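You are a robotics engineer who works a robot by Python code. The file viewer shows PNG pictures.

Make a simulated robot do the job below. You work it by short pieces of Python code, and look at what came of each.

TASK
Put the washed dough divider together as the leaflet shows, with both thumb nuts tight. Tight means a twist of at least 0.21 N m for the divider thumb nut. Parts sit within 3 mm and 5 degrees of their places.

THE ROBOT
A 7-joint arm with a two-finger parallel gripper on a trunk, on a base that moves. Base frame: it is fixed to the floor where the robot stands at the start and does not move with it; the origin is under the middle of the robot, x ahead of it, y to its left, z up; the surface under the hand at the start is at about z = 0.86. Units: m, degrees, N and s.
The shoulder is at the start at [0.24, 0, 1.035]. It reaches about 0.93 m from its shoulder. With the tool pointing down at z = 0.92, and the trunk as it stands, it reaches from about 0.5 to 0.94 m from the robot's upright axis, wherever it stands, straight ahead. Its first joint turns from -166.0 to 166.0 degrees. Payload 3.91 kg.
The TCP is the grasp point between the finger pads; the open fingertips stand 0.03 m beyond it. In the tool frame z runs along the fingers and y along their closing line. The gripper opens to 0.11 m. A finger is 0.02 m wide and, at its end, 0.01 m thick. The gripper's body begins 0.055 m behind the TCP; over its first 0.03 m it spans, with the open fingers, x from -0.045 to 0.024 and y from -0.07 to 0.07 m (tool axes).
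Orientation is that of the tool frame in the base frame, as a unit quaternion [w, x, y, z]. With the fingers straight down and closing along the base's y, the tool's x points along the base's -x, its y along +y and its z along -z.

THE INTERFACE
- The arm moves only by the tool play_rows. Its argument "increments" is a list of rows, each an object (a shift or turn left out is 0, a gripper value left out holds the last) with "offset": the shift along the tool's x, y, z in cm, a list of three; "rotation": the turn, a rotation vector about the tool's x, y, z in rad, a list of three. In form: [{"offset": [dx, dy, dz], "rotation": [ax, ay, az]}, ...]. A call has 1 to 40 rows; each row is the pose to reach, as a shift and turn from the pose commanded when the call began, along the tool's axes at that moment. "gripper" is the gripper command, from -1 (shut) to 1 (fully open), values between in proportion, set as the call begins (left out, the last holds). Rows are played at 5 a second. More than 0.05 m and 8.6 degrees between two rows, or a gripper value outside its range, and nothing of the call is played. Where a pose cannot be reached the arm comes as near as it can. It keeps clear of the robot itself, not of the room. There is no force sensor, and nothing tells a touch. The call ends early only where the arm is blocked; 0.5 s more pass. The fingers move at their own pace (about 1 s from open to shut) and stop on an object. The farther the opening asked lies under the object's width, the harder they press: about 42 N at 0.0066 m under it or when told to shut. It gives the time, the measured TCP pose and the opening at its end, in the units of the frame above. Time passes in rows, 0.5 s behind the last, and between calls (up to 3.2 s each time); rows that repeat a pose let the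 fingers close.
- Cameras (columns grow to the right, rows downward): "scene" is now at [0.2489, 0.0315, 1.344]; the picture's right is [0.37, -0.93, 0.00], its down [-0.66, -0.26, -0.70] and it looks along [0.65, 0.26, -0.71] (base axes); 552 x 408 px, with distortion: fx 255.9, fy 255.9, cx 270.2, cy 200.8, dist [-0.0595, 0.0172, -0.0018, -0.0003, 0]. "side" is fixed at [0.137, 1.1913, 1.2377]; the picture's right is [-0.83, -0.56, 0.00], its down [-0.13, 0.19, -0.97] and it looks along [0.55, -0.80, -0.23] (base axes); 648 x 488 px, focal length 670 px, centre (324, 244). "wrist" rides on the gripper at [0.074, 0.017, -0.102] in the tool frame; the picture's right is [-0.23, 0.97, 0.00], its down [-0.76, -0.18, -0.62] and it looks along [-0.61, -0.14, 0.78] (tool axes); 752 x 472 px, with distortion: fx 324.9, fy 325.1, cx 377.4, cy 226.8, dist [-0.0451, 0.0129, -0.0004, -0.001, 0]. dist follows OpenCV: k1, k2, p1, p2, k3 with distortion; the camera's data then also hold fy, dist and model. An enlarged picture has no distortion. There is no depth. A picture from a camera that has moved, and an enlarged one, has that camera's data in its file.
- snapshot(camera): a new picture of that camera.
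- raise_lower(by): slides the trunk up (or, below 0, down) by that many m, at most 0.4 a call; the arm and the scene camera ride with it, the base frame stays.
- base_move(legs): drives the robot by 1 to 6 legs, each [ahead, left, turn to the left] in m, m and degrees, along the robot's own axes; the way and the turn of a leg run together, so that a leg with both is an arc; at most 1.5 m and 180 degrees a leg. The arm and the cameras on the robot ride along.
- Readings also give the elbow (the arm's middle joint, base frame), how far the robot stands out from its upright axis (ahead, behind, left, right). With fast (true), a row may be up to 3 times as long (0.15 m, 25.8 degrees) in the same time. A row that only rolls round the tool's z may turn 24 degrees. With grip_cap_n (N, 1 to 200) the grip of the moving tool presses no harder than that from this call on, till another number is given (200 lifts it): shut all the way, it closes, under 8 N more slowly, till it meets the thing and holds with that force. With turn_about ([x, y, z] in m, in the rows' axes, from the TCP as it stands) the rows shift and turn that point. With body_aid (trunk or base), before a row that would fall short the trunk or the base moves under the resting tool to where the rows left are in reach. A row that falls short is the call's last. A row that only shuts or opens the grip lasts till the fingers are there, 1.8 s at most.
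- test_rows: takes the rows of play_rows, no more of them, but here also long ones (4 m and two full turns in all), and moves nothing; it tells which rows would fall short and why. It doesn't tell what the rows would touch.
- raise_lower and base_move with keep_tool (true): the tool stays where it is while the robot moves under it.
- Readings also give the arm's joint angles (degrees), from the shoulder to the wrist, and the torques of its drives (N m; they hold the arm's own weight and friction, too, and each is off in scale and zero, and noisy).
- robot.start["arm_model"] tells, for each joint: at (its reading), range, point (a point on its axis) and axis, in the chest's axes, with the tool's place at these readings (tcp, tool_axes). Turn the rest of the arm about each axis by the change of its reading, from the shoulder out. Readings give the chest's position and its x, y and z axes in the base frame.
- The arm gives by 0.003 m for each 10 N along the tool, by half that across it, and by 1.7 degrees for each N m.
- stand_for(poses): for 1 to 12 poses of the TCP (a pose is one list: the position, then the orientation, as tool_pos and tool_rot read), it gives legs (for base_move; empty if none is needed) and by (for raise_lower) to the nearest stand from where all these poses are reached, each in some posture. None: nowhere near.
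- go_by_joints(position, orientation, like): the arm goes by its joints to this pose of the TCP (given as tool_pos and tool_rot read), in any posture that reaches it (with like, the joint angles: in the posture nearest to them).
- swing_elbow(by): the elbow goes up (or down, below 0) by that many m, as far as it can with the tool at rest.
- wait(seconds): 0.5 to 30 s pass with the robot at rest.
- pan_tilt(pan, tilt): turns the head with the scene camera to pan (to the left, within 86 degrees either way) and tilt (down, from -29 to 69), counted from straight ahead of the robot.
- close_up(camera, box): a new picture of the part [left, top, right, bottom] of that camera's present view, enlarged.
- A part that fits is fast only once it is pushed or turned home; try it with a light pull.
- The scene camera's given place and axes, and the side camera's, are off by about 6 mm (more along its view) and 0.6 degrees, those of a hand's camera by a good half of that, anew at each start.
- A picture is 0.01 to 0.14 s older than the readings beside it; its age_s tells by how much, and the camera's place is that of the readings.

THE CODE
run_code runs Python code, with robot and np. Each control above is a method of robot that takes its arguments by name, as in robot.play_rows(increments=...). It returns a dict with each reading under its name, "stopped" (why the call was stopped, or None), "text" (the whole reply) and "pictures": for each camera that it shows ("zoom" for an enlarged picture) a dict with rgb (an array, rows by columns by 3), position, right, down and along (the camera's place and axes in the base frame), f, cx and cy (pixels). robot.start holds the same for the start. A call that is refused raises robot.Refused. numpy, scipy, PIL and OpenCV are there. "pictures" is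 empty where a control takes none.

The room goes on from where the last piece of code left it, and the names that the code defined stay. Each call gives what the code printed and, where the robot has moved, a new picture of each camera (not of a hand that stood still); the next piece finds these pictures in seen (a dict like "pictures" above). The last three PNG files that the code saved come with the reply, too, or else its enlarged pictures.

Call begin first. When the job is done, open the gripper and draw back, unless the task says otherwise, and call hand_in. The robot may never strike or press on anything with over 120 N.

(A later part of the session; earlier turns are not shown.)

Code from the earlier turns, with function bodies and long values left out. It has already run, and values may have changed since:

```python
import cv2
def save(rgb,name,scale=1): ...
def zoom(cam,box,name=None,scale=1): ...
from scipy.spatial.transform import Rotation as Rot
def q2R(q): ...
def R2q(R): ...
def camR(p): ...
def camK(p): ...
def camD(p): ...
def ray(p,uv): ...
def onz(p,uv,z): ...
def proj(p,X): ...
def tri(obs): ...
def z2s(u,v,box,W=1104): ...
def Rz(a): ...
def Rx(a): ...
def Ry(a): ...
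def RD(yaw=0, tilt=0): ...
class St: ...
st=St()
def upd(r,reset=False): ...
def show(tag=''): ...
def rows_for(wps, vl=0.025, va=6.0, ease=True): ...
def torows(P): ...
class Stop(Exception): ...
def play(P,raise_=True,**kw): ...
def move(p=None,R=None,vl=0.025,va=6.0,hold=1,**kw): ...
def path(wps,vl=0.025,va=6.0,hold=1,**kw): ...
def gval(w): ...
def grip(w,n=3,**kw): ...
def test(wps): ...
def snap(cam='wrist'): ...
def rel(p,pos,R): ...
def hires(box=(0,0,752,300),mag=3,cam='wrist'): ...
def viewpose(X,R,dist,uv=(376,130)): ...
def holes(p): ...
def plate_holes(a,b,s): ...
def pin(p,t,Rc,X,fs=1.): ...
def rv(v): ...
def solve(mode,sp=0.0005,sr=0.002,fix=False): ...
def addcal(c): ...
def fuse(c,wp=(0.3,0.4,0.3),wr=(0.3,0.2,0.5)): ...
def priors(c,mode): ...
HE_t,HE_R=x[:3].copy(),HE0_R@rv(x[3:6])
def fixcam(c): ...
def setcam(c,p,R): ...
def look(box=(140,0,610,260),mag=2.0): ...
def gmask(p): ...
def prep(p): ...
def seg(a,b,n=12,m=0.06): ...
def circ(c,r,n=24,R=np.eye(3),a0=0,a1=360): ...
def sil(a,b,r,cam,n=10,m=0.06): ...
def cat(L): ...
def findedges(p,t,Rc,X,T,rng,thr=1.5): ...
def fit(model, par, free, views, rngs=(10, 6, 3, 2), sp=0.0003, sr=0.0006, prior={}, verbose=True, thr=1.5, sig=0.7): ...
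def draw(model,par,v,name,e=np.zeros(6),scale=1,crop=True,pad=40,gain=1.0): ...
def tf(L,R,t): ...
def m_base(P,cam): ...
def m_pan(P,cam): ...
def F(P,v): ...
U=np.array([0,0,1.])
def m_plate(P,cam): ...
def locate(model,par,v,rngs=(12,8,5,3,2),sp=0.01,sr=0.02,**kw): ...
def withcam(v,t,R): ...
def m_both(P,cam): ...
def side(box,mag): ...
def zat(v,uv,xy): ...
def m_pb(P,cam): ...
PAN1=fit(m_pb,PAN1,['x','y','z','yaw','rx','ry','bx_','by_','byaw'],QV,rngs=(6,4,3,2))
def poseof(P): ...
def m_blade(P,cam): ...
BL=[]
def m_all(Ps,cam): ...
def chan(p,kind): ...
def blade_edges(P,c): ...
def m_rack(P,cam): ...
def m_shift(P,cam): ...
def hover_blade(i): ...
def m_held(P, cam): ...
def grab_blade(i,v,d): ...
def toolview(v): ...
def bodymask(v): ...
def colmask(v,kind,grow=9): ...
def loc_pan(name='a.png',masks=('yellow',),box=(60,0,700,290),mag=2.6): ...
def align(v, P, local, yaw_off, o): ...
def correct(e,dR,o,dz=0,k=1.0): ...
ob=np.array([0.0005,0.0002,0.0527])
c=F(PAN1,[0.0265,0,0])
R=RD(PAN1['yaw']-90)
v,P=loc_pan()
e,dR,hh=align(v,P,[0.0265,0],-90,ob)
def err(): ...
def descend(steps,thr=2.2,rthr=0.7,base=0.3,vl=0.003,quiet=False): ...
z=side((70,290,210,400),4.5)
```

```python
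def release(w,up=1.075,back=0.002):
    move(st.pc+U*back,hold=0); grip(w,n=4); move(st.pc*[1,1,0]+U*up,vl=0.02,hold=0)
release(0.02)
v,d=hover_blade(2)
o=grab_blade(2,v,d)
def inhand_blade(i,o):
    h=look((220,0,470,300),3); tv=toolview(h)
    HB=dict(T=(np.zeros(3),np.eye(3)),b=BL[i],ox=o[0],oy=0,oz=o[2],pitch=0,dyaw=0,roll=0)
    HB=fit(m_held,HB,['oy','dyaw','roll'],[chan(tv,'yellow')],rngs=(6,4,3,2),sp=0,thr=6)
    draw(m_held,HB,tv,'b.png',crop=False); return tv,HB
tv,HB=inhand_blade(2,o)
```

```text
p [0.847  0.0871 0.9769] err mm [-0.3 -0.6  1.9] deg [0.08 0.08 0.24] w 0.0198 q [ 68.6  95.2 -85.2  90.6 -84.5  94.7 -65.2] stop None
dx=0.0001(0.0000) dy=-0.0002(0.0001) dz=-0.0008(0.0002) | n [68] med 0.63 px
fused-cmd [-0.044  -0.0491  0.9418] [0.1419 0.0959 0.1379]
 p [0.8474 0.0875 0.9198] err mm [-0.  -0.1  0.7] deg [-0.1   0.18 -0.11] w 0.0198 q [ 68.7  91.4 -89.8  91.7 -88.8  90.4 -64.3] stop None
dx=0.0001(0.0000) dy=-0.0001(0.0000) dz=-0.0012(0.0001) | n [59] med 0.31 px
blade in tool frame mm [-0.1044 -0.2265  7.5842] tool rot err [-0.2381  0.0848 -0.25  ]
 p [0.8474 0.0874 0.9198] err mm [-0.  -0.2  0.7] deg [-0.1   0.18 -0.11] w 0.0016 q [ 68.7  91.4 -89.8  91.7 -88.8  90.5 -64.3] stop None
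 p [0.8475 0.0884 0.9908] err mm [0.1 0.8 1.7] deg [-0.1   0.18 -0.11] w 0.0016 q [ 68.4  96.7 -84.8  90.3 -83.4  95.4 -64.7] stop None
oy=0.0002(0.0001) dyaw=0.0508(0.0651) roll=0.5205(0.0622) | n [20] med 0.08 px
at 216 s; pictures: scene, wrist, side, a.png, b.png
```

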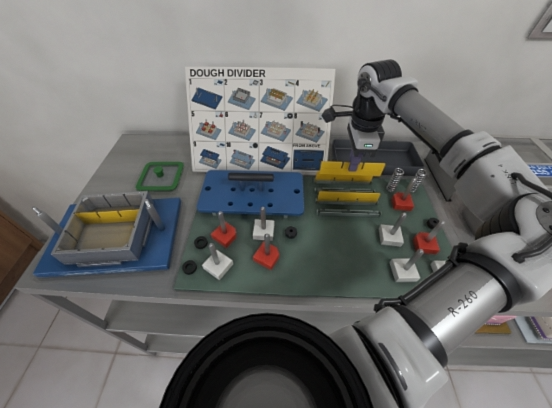

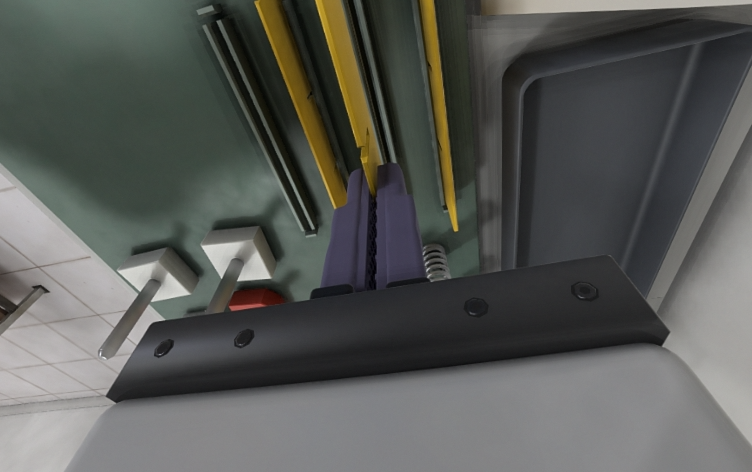

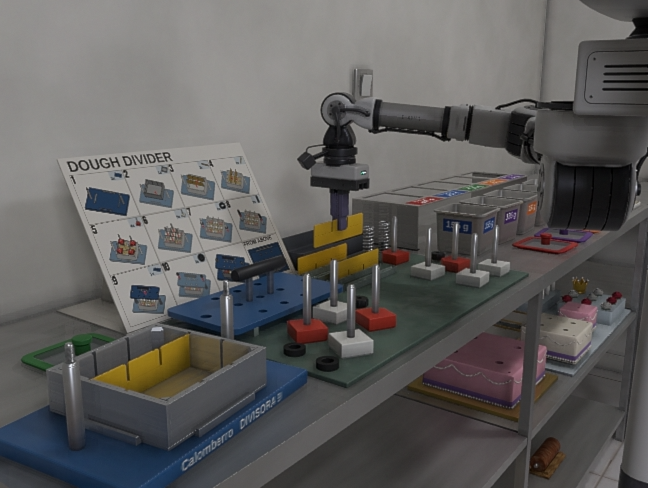

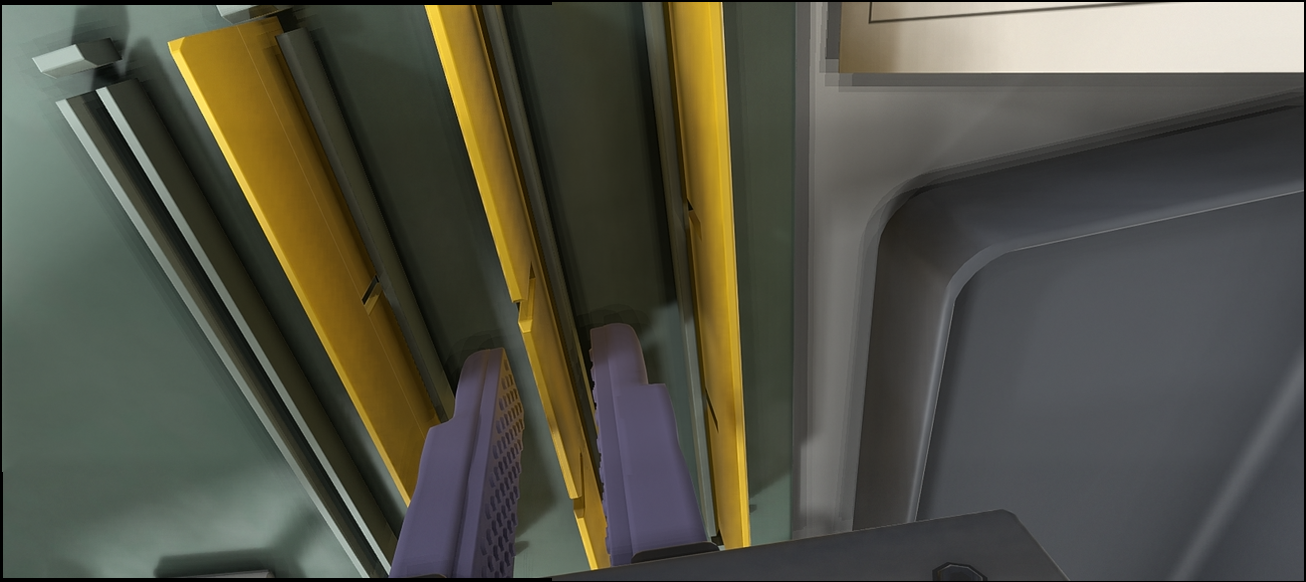

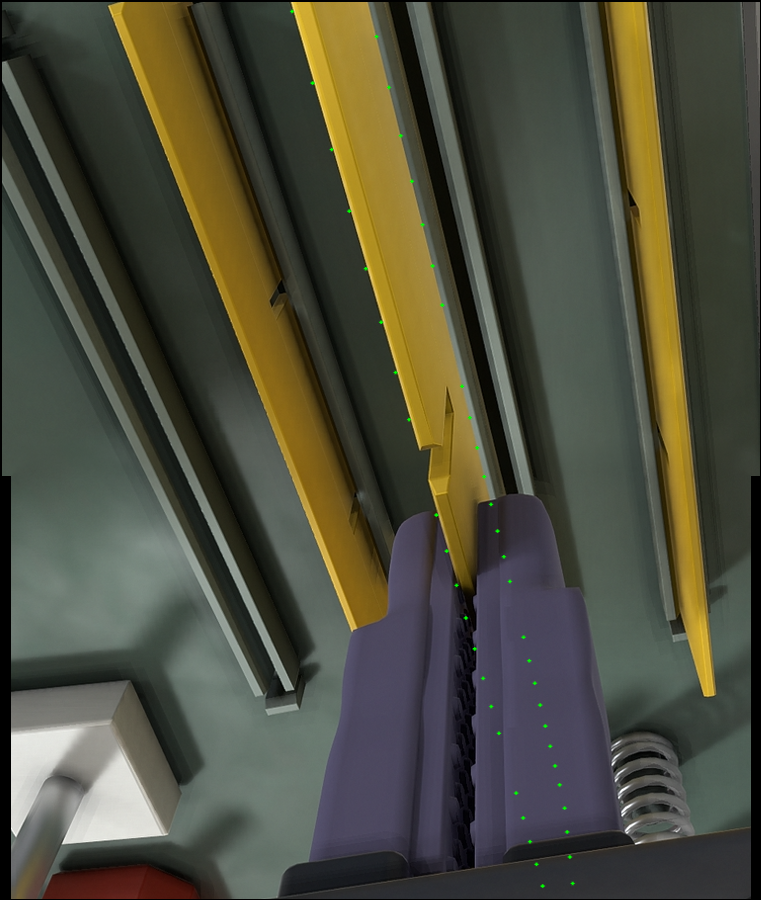

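```python
def insert_blade(o,local,yaw_off,masks=('yellow',)):
    ob=np.array([o[0],0.0001,o[2]+0.045])
    c=F(PAN1,list(local)+[0]); R=RD(PAN1['yaw']+yaw_off)
    path([(st.pc*[1,1,0]+U*1.075,st.Rc),(c+U*1.075,R),(c-R@ob*[1,1,0]+U*(PAN1['z']+ob[2]+0.005),R)],hold=3); show()
    for it in range(3):
        v,P=loc_pan(masks=masks); e,dR,hh=align(v,P,local,yaw_off,ob)
        assert np.linalg.norm(e)<0.004
        last=np.linalg.norm(e)<0.0008
        correct(e,dR,ob,dz=-(hh-0.003) if last else 0)
        if last: break
    return descend([3,3,3,3])
ok=insert_blade(o,[-0.0265,0],-90)
if ok: ok=descend([8,8,8,8,4,2,2,2],vl=0.004)
z=side((70,290,270,430),3.3); save(z['rgb'],'b.png',1.6)
```

```text
p [0.6707 0.6958 0.9928] err mm [-0.2 -1.6 -0.6] deg [-0.01  0.16 -0.14] w 0.0016 q [  0.3 105.3 -90.9  98.5 -74.9  86.9   3. ] stop None
x=0.6975(0.0000) y=0.6998(0.0000) z=0.9354(0.0000) yaw=4.8401(0.0188) | n [123] med 0.28 px
error mm [ 0.4019  0.5262 -0.    ] rot [-0.0101 -0.117   0.0431] height over rim mm 4.935213636763414
z0.9884 e(-0.9 0.0 -0.6) r(0.00 0.28 -0.18)
z0.9854 e(0.5 0.4 -0.3) r(0.00 0.28 -0.18)
z0.9824 e(-1.1 -1.4 0.1) r(0.17 0.29 -0.18)
z0.9794 e(-0.2 -0.7 -0.7) r(-0.24 0.19 -0.18)
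z0.9714 e(-1.1 -0.7 0.3) r(-0.24 0.19 -0.18)
z0.9634 e(-0.1 0.2 0.4) r(-0.07 0.19 -0.02)
z0.9554 e(0.5 0.4 1.7) r(-0.24 0.19 -0.02)
z0.9474 e(0.4 0.0 0.4) r(-0.24 0.19 -0.18)
z0.9434 e(1.0 0.2 0.7) r(-0.15 0.11 -0.18)
z0.9414 e(0.6 -0.2 0.7) r(-0.24 0.19 -0.18)
z0.9394 e(1.5 -0.4 1.2) r(-0.24 0.19 -0.18)
z0.9374 e(1.1 -0.5 2.7) r(-0.31 0.10 -0.02) 
CONTACT
at 236 s; pictures: scene, wrist, side, a.png, b.png
```

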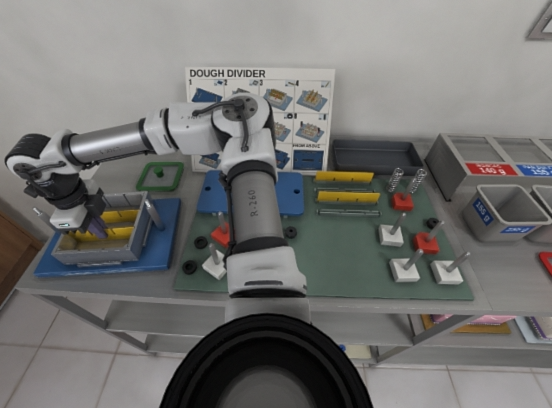

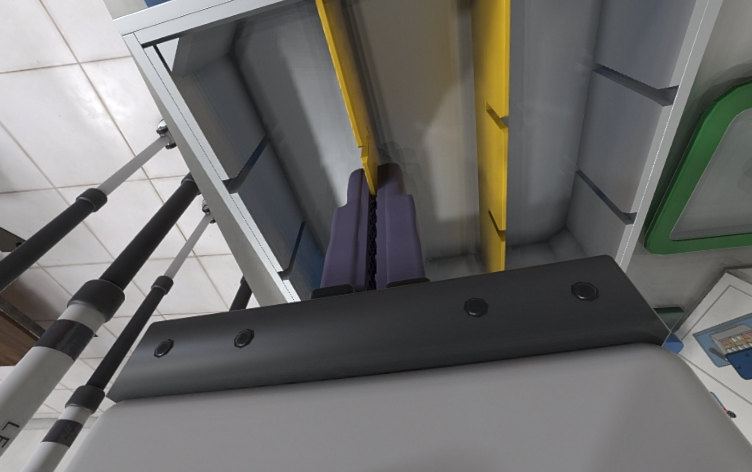

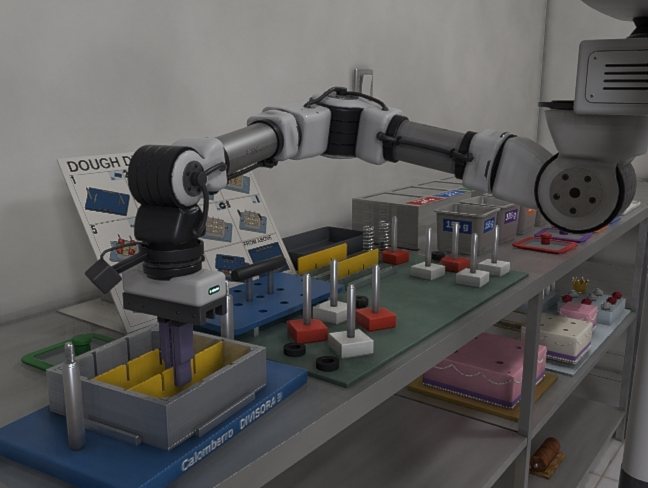

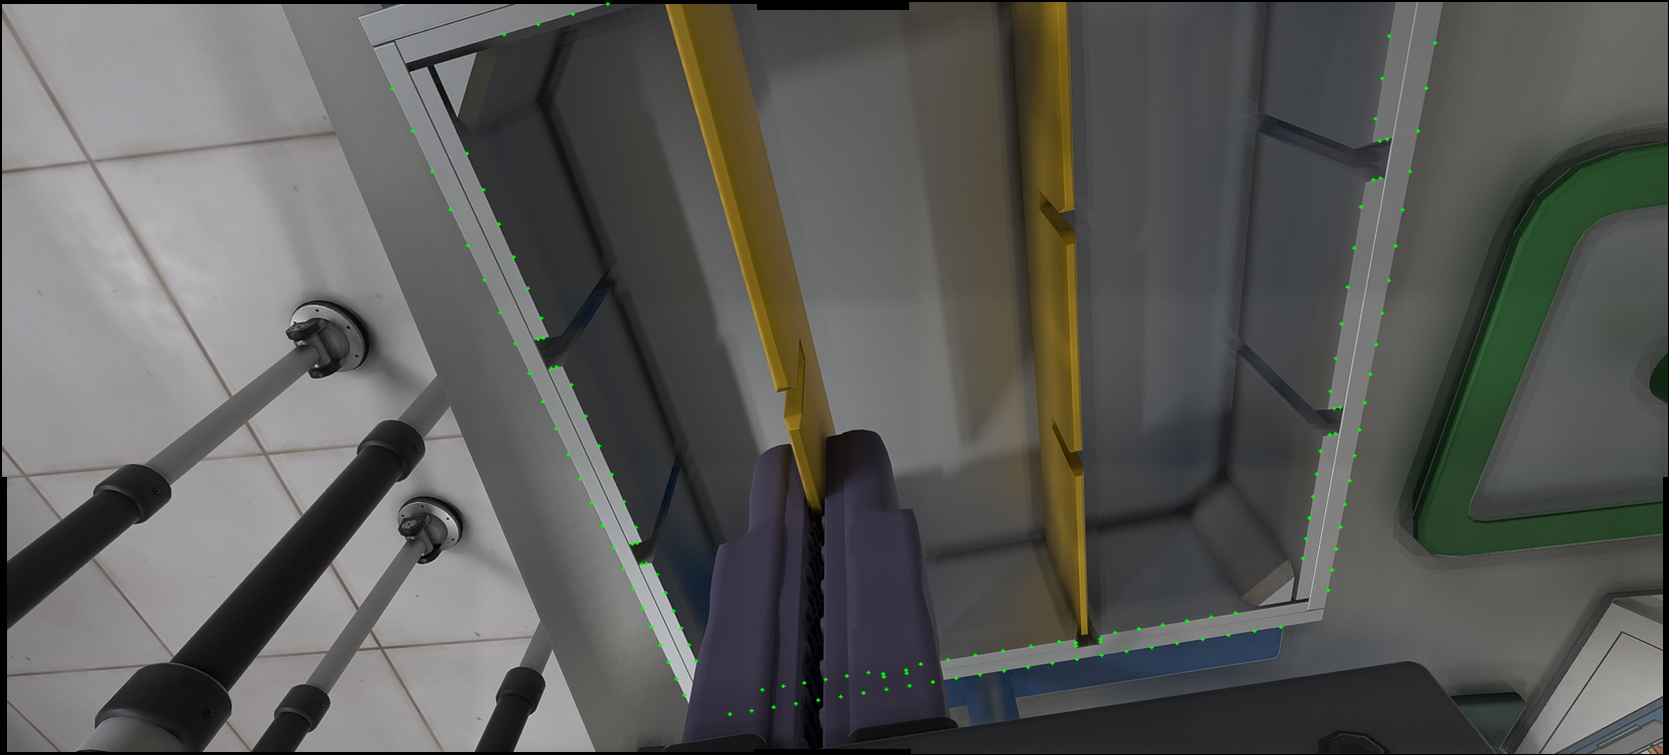

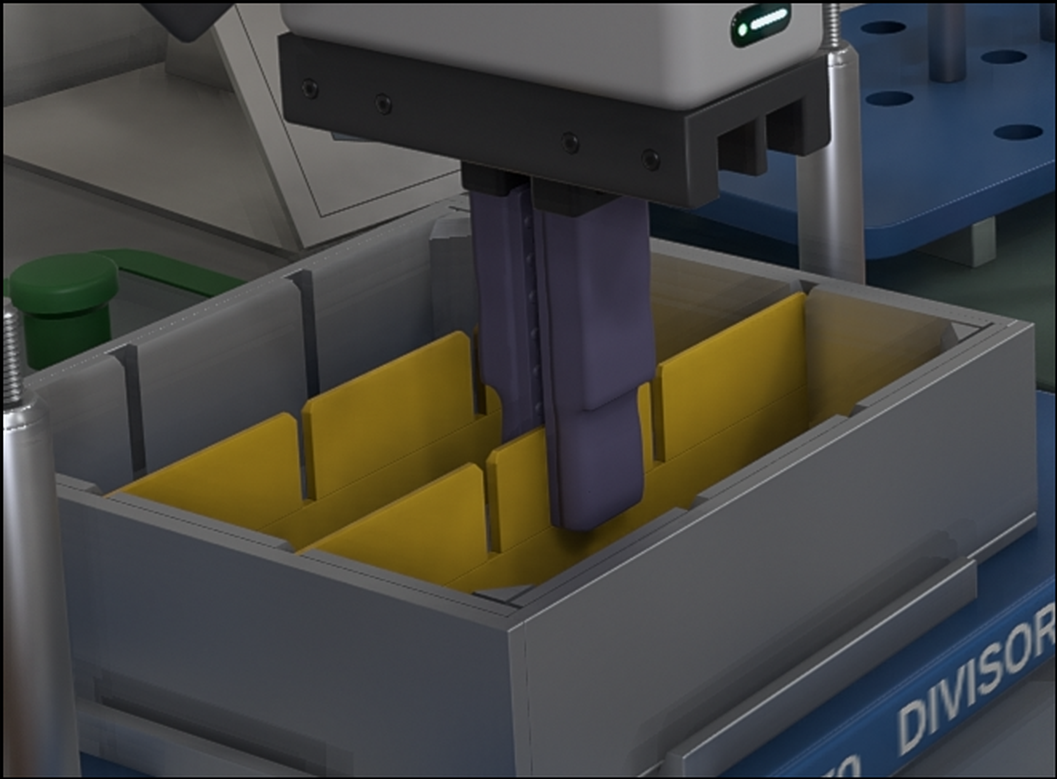

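```python
release(0.02)
v,d=hover_blade(3)
o=grab_blade(3,v,d)
tv,HB=inhand_blade(3,o)
z=zoom('scene',[305,140,395,206],'c.png',1.5)
```

```text
p [0.8875 0.0858 0.9757] err mm [ 0.3 -0.2  0.7] deg [ 0.16 -0.   -0.09] w 0.0198 q [ 62.3  96.1 -87.3  80.9 -84.4  93.6 -68.5] stop None
dx=-0.0001(0.0001) dy=0.0000(0.0001) dz=-0.0001(0.0001) | n [59] med 0.14 px
fused-cmd [0.2714 0.3378 0.227 ] [ 0.0257  0.0123 -0.0252]
 p [0.8873 0.0871 0.9191] err mm [ 0.5  1.5 -1.2] deg [ 0.03  0.01 -0.11] w 0.0198 q [ 62.7  92.1 -90.9  82.3 -87.7  89.4 -67.9] stop None
dx=0.0009(0.0000) dy=-0.0003(0.0000) dz=0.0000(0.0001) | n [47] med 0.23 px
blade in tool frame mm [-1.0812  1.1361  6.8983] tool rot err [-0.012   0.0703 -0.0426]
 p [0.8875 0.0872 0.9191] err mm [ 0.7  1.6 -1.2] deg [0.03 0.01 0.05] w 0.0022 q [ 62.8  92.1 -90.9  82.3 -87.8  89.3 -67.9] stop None
 p [0.8869 0.0856 0.9918] err mm [ 0.1 -0.   1.5] deg [0.11 0.09 0.05] w 0.0022 q [ 62.3  97.5 -86.6  80.5 -83.1  94.5 -68.7] stop None
oy=0.0005(0.0001) dyaw=0.0229(0.0691) roll=0.7619(0.0647) | n [20] med 0.19 px
at 256 s; pictures: scene, wrist, side, a.png, b.png, c.png
```

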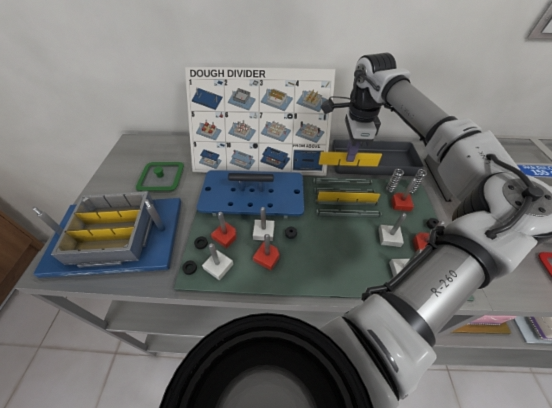

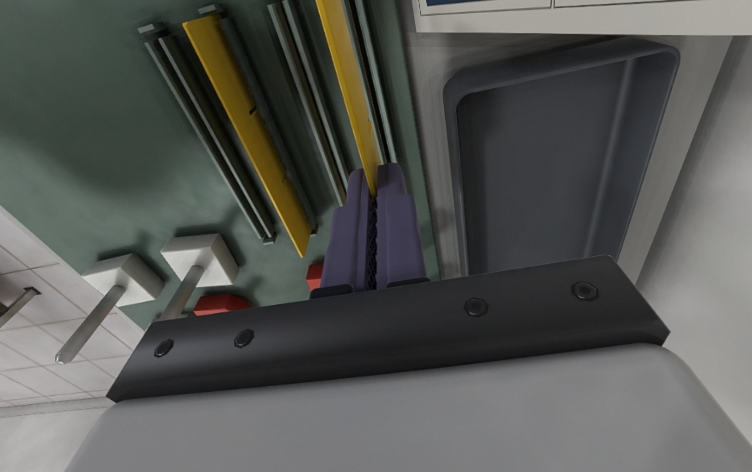

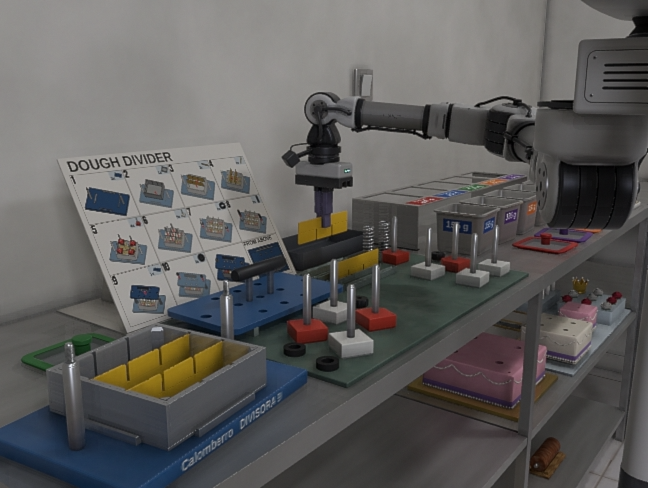

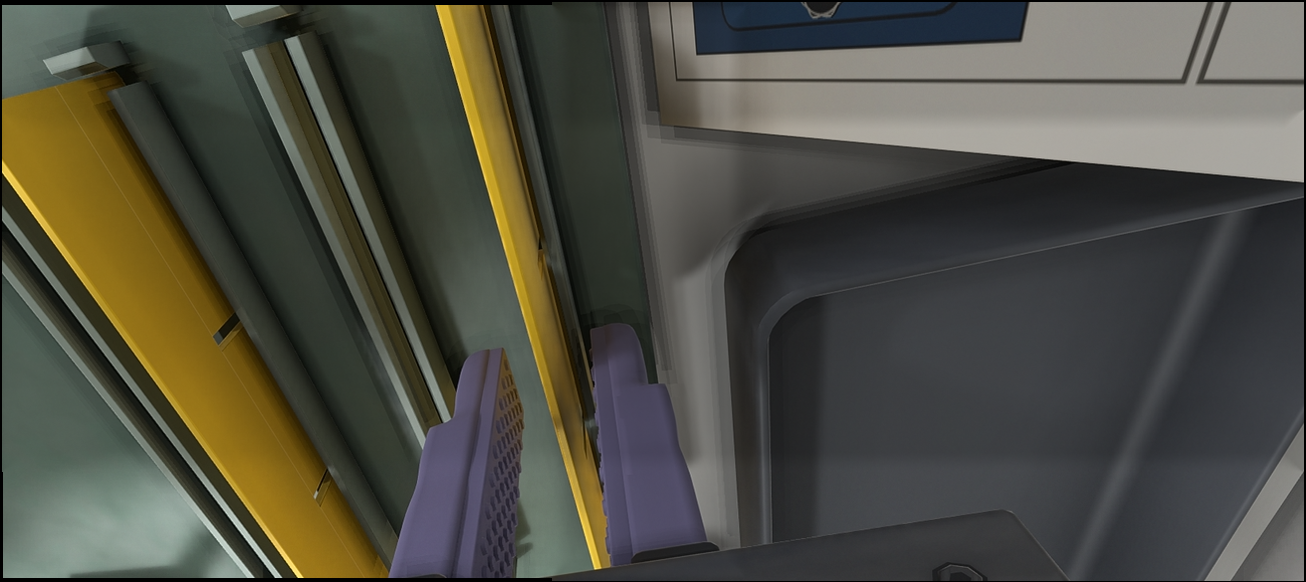

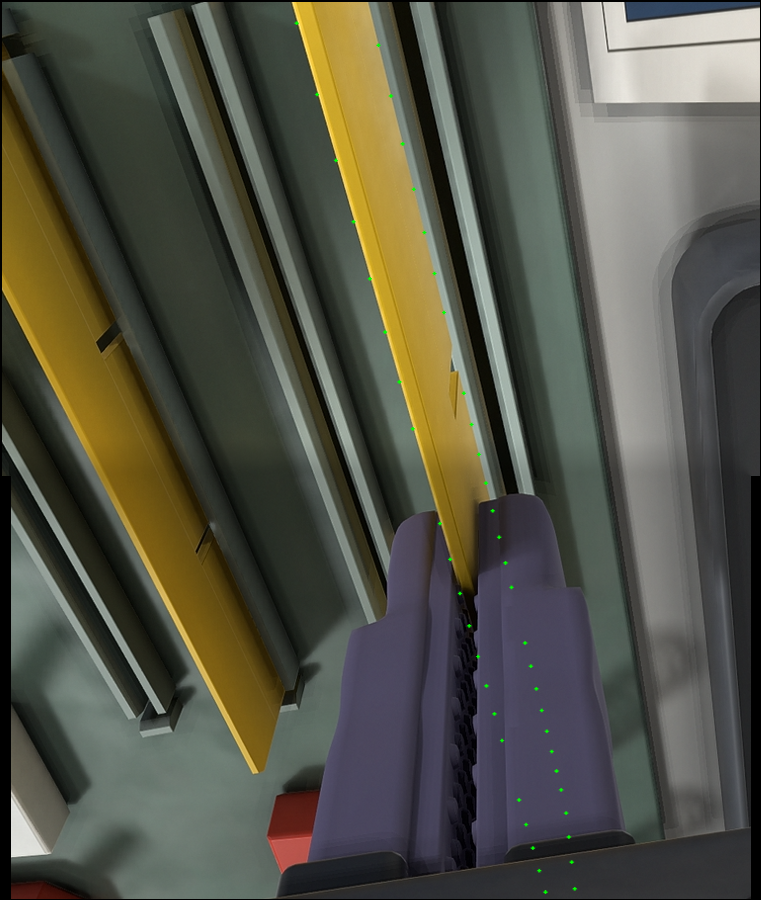

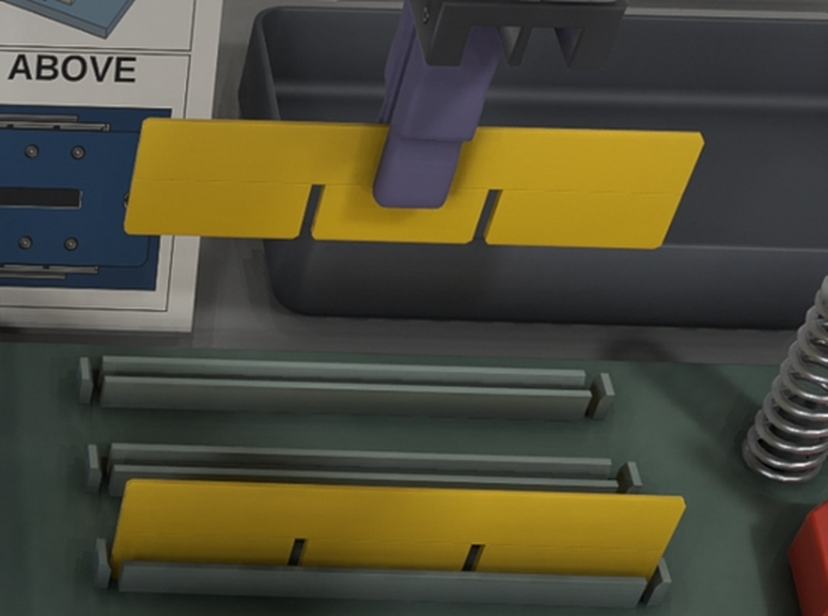

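```python
print(onz(tv,[(456,418),(450,393),(458,372)],o[2]+0.0225), onz(tv,[(458,372)],o[2]+0.043))
ok=insert_blade(o,[0,0.0265],0)
z=side((70,290,270,430),3.3); save(z['rgb'],'b.png',1.6)
```

```text
[[0.0235 0.0018 0.0294]
 [0.0274 0.0019 0.0294]
 [0.0302 0.0038 0.0294]] [[0.0228 0.0016 0.0499]]
 p [0.6943 0.7262 0.993 ] err mm [0.2 0.4 0.3] deg [-0.    0.11 -0.22] w 0.0022 q [ -4.6 100.  -87.9  89.3 -80.   92.2 -90.2] stop None
x=0.6972(0.0000) y=0.6995(0.0000) z=0.9348(0.0000) yaw=4.8724(0.0200) | n [129] med 0.17 px
error mm [-1.0475 -0.4754 -0.    ] rot [ 0.0578 -0.0665  0.154 ] height over rim mm 5.784715169283583
x=0.6966(0.0000) y=0.7002(0.0000) z=0.9345(0.0000) yaw=4.8410(0.0198) | n [128] med 0.16 px
error mm [-0.1186  0.5428 -0.    ] rot [ 0.0256  0.0368 -0.3545] height over rim mm 5.698458811162821
z0.9870 e(1.2 1.1 -0.6) r(-0.19 -0.09 -0.02)
z0.9840 e(2.0 -0.1 0.1) r(-0.19 -0.09 -0.02)
z0.9810 e(1.5 1.3 0.6) r(-0.20 0.03 0.10)
z0.9780 e(0.4 -0.4 -1.4) r(-0.19 -0.09 0.10)
at 270 s; pictures: scene, wrist, side, a.png, b.png
```

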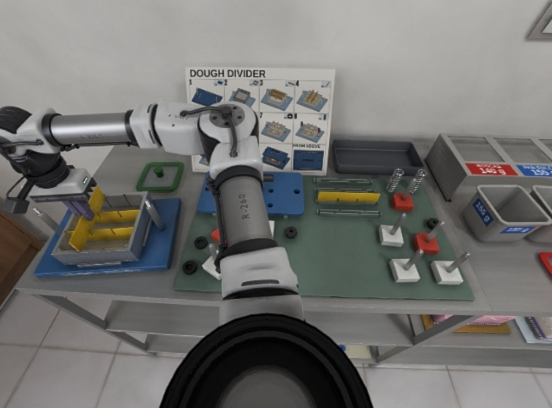

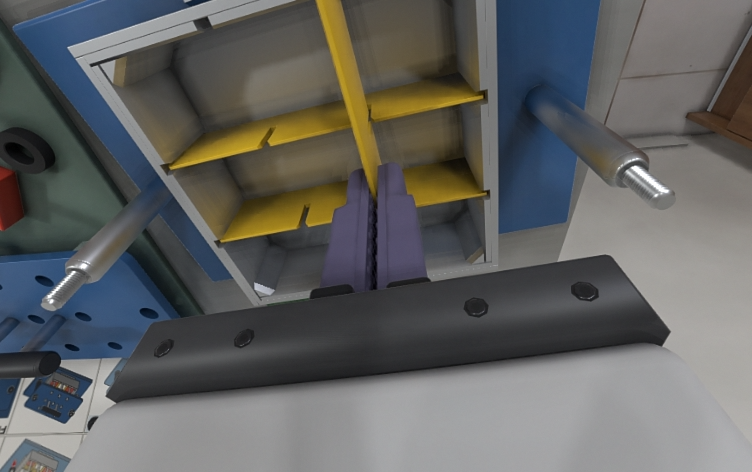

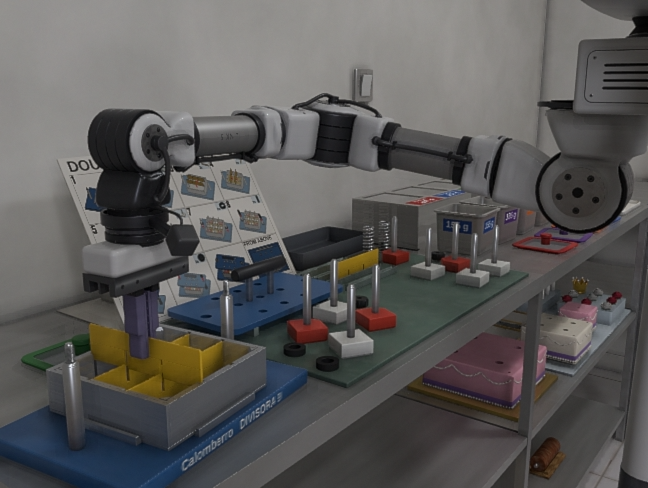

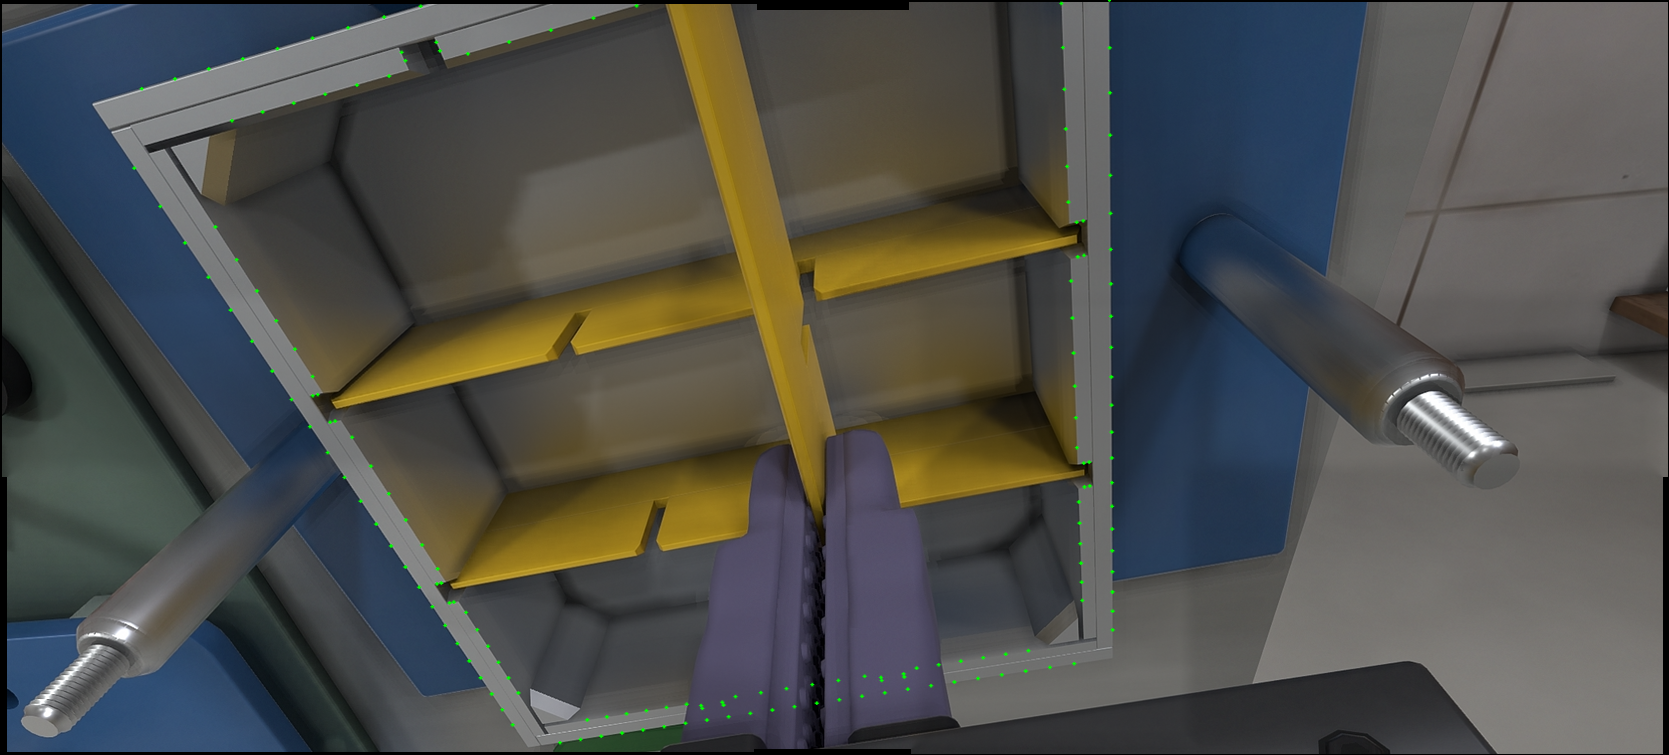

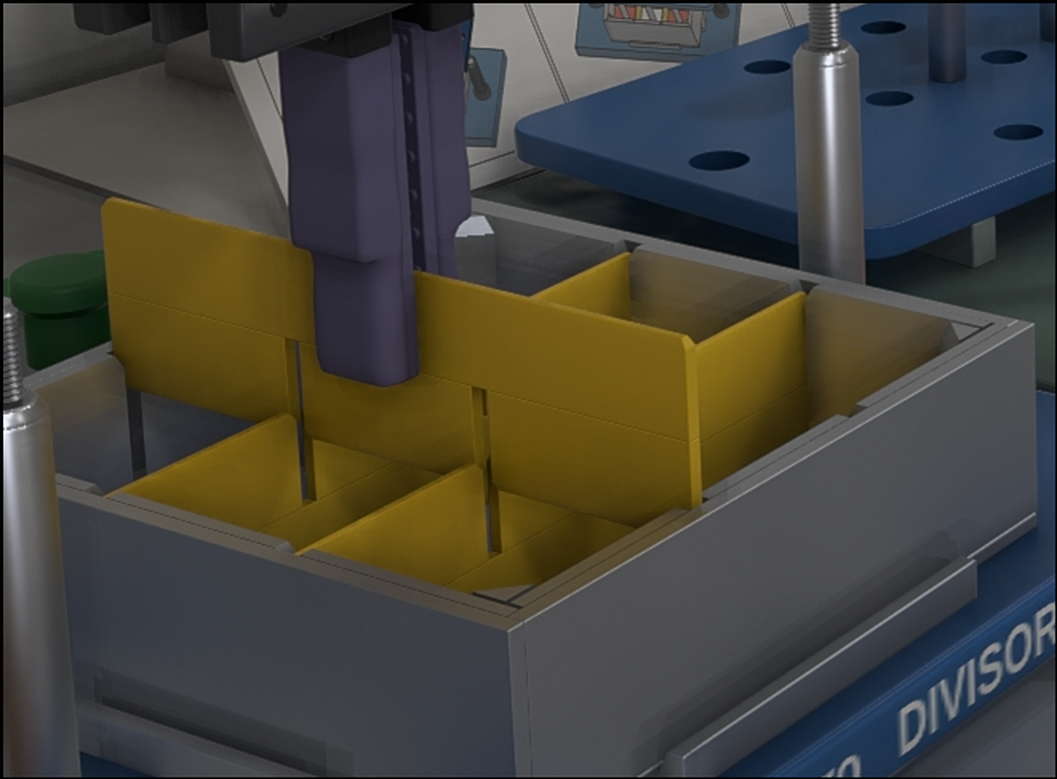

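```python
ok=descend([6,6,3,3,3,3,4,5,3,2,2,2],vl=0.003)
z=side((70,290,270,430),3.3); save(z['rgb'],'b.png',1.6)
```

```text
z0.9720 e(1.6 -0.7 -0.4) r(-0.19 -0.09 -0.02)
z0.9660 e(0.9 1.7 -0.3) r(-0.20 0.03 -0.02)
z0.9630 e(1.0 0.4 -0.9) r(-0.19 -0.09 0.10)
z0.9600 e(1.3 2.2 1.0) r(-0.19 -0.09 0.10)
z0.9570 e(0.7 0.7 -0.6) r(-0.19 -0.09 -0.02)
z0.9540 e(2.2 1.2 -0.8) r(-0.19 -0.09 -0.02)
z0.9500 e(1.7 -0.1 1.0) r(-0.19 -0.09 -0.02)
z0.9450 e(1.9 0.9 -0.2) r(-0.19 -0.09 -0.02)
z0.9420 e(1.0 0.2 0.5) r(-0.20 0.03 0.10)
z0.9400 e(1.6 0.3 0.7) r(-0.20 0.03 0.10)
z0.9380 e(1.9 1.6 2.0) r(-0.19 -0.09 0.10)
z0.9360 e(1.9 1.6 4.0) r(-0.08 -0.08 0.10) 
CONTACT
at 280 s; pictures: scene, wrist, side, b.png
```

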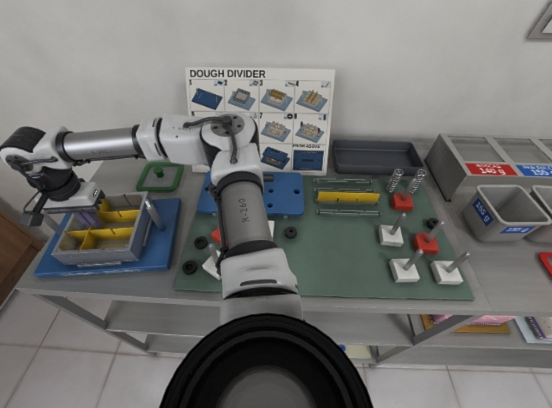

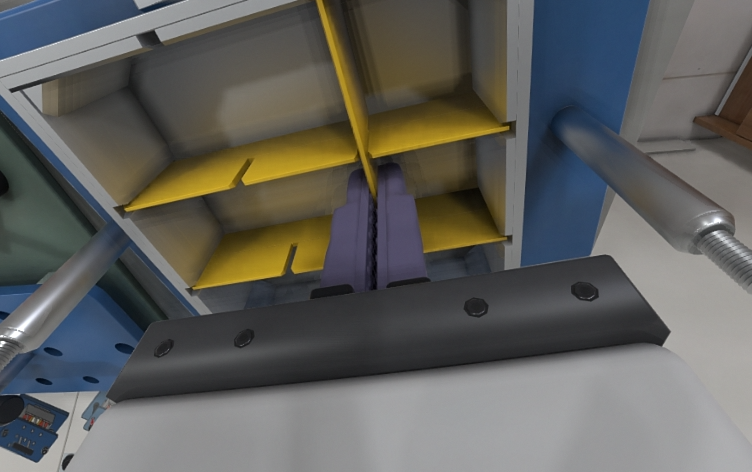

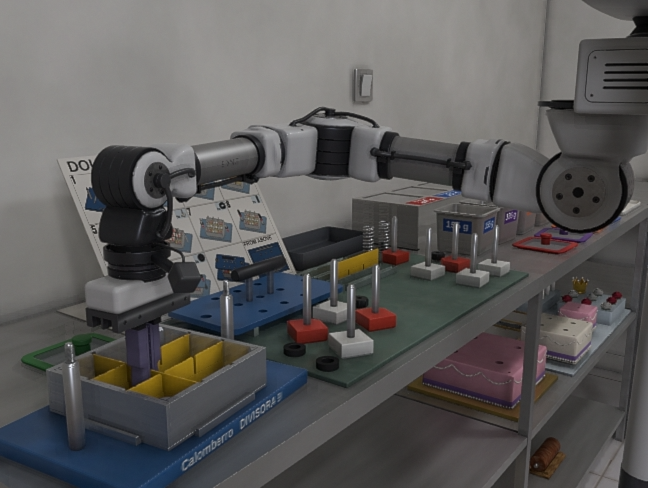

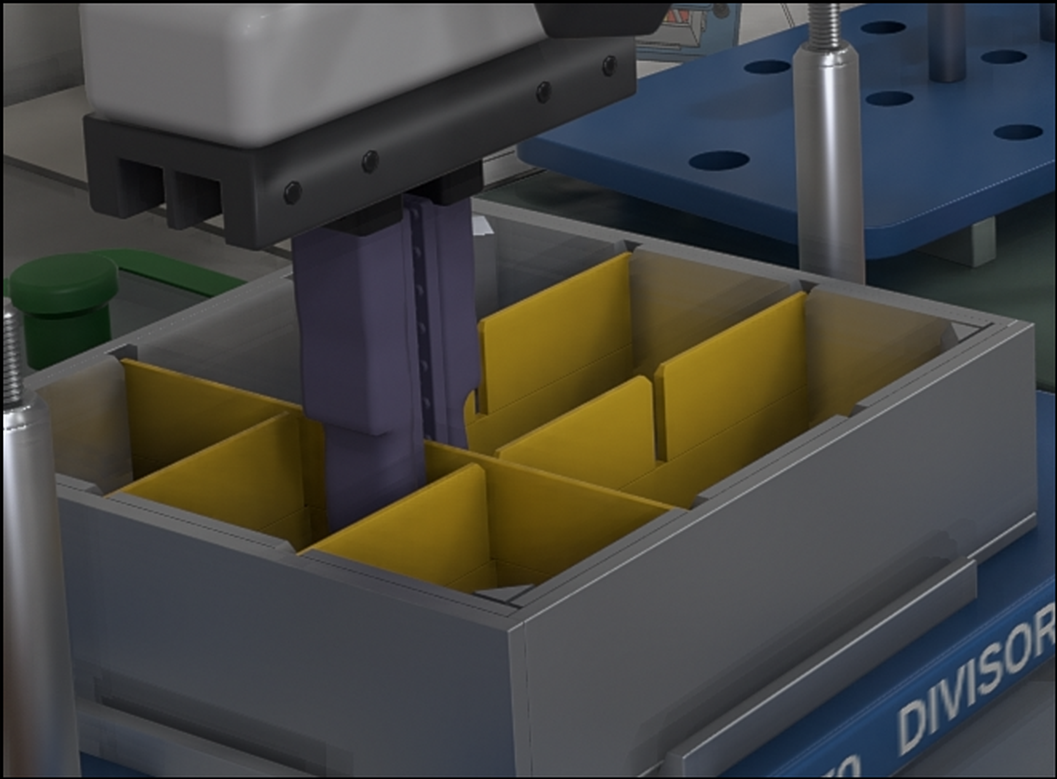

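```python
release(0.02,back=0.003)
v,d=hover_blade(1)
o=grab_blade(1,v,d)
tv,HB=inhand_blade(1,o)
```

```text
p [0.809  0.0898 0.9742] err mm [ 1.6  0.4 -0.8] deg [ 0.16 -0.    0.07] w 0.0198 q [ 74.6  96.  -85.6  99.4 -83.2  93.4 -62.1] stop None
dx=0.0005(0.0001) dy=-0.0000(0.0005) dz=0.0000(0.0004) | n [23] med 0.24 px
fused-cmd [ 0.7192  0.1156 -0.3611] [ 0.0729  0.0915 -0.0489]
 p [0.8071 0.0904 0.9219] err mm [-0.   1.1  0.9] deg [ 0.24  0.09 -0.14] w 0.0198 q [ 74.8  91.  -89.8 100.5 -88.7  90.  -61.6] stop None
dx=-0.0001(0.0001) dy=-0.0000(0.0005) dz=-0.0000(0.0004) | n [20] med 0.40 px
blade in tool frame mm [-0.4819  0.5913  8.7493] tool rot err [ 0.0626  0.0641 -0.0973]
 p [0.8071 0.0906 0.922 ] err mm [-0.   1.3  1. ] deg [-0.25  0.26 -0.14] w 0.0016 q [ 74.7  91.2 -89.9 100.7 -89.   90.1 -61.3] stop None
 p [0.8069 0.0895 0.9913] err mm [-0.2  0.2  0.3] deg [-0.25  0.26 -0.14] w 0.0016 q [ 74.4  96.4 -84.2  99.3 -82.9  94.9 -61.8] stop None
oy=0.0004(0.0001) dyaw=-0.0013(0.0694) roll=0.6637(0.0648) | n [20] med 0.18 px
at 300 s; pictures: scene, wrist, side, a.png, b.png
```

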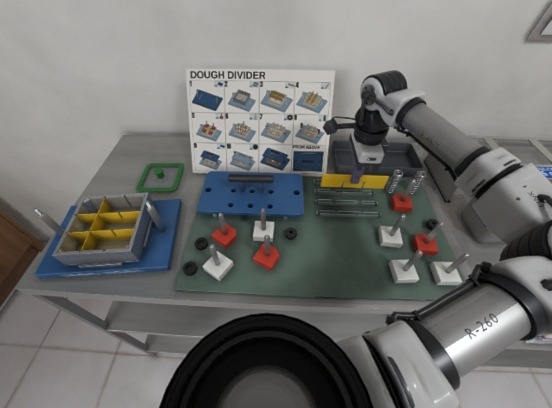

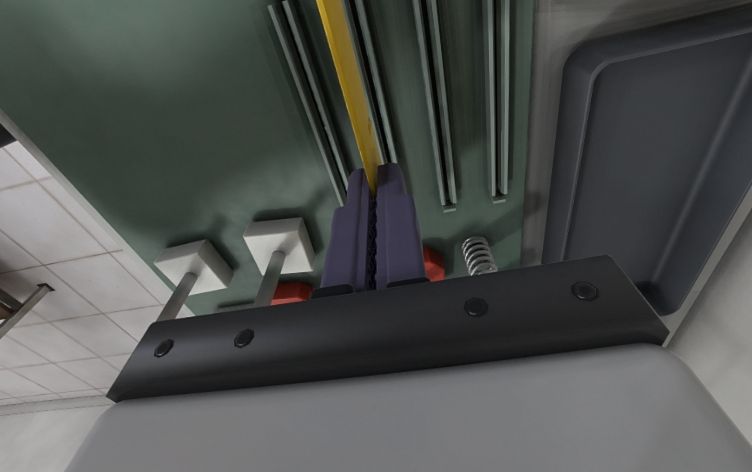

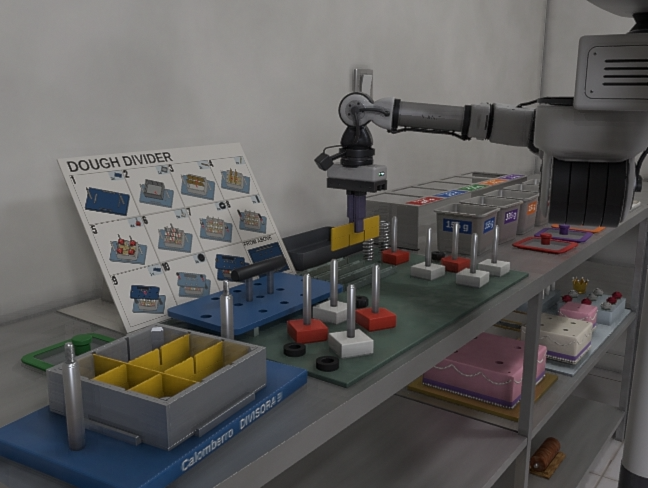

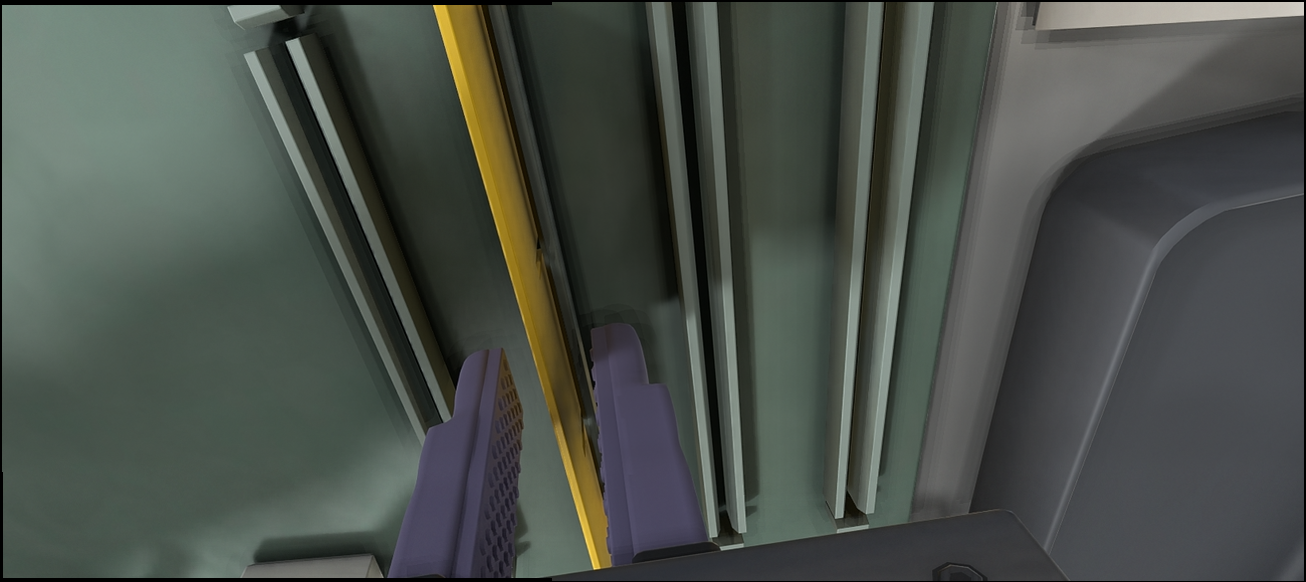

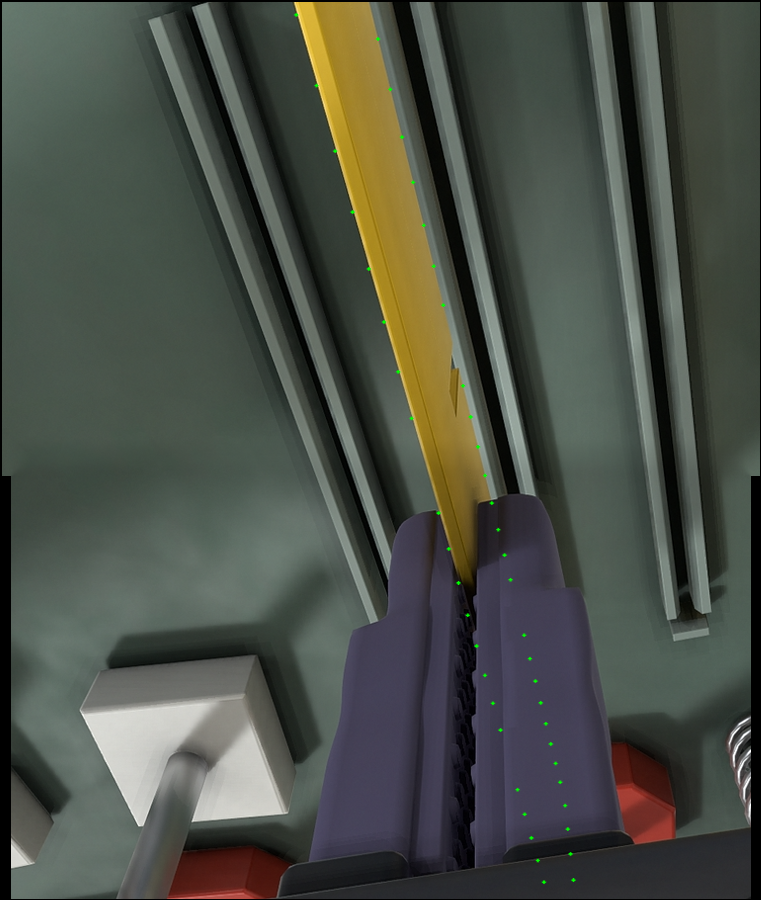

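```python
print(onz(tv,[(456,415)],0.008+0.0225))
o=np.array([-0.0009,0,0.008])
ok=insert_blade(o,[0,-0.0265],0)
if ok: ok=descend([6,6,3,3,3,3,4,5,3,2,2,2],vl=0.003)
z=side((70,290,270,430),3.3); save(z['rgb'],'b.png',1.6)
```

```text
[[0.0235 0.0018 0.0305]]
 p [0.6988 0.6731 0.9952] err mm [0.  0.1 1.4] deg [ 0.22  0.12 -0.22] w 0.0016 q [  4.3  99.6 -86.5  98.5 -79.9  91.9 -89.8] stop None
x=0.6982(0.0000) y=0.7000(0.0000) z=0.9352(0.0000) yaw=4.9203(0.0189) | n [113] med 0.13 px
error mm [ 0.6087 -0.1027 -0.    ] rot [-0.1672 -0.094   0.1748] height over rim mm 6.280329408587582
z0.9875 e(0.2 0.0 0.9) r(-0.07 0.31 0.06)
z0.9845 e(1.3 0.8 0.2) r(-0.07 0.31 0.06)
z0.9815 e(0.7 0.4 0.2) r(-0.07 0.31 0.06)
z0.9785 e(-0.1 -0.4 0.1) r(-0.30 0.19 -0.17)
z0.9725 e(0.9 1.0 0.3) r(-0.42 0.30 0.18)
z0.9665 e(0.6 0.2 0.9) r(-0.18 0.19 0.18)
z0.9635 e(0.4 -0.1 1.1) r(-0.18 0.19 0.06)
z0.9605 e(0.2 0.3 0.6) r(-0.07 0.20 0.06)
z0.9575 e(0.5 -0.2 0.4) r(-0.07 0.20 0.06)
z0.9545 e(-0.2 -0.1 -0.4) r(-0.18 0.19 -0.05)
z0.9505 e(0.4 -0.2 0.8) r(-0.18 0.19 -0.17)
z0.9455 e(0.1 0.6 0.8) r(-0.18 0.19 -0.17)
z0.9425 e(0.9 0.9 1.0) r(-0.06 0.08 -0.05)
z0.9405 e(0.5 0.6 -0.0) r(-0.05 -0.15 -0.17)
z0.9385 e(0.5 0.7 1.9) r(-0.05 -0.26 -0.17)
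z0.9365 e(0.5 0.6 3.9) r(-0.05 -0.26 -0.17) 
CONTACT
at 321 s; pictures: scene, wrist, side, a.png, b.png
```

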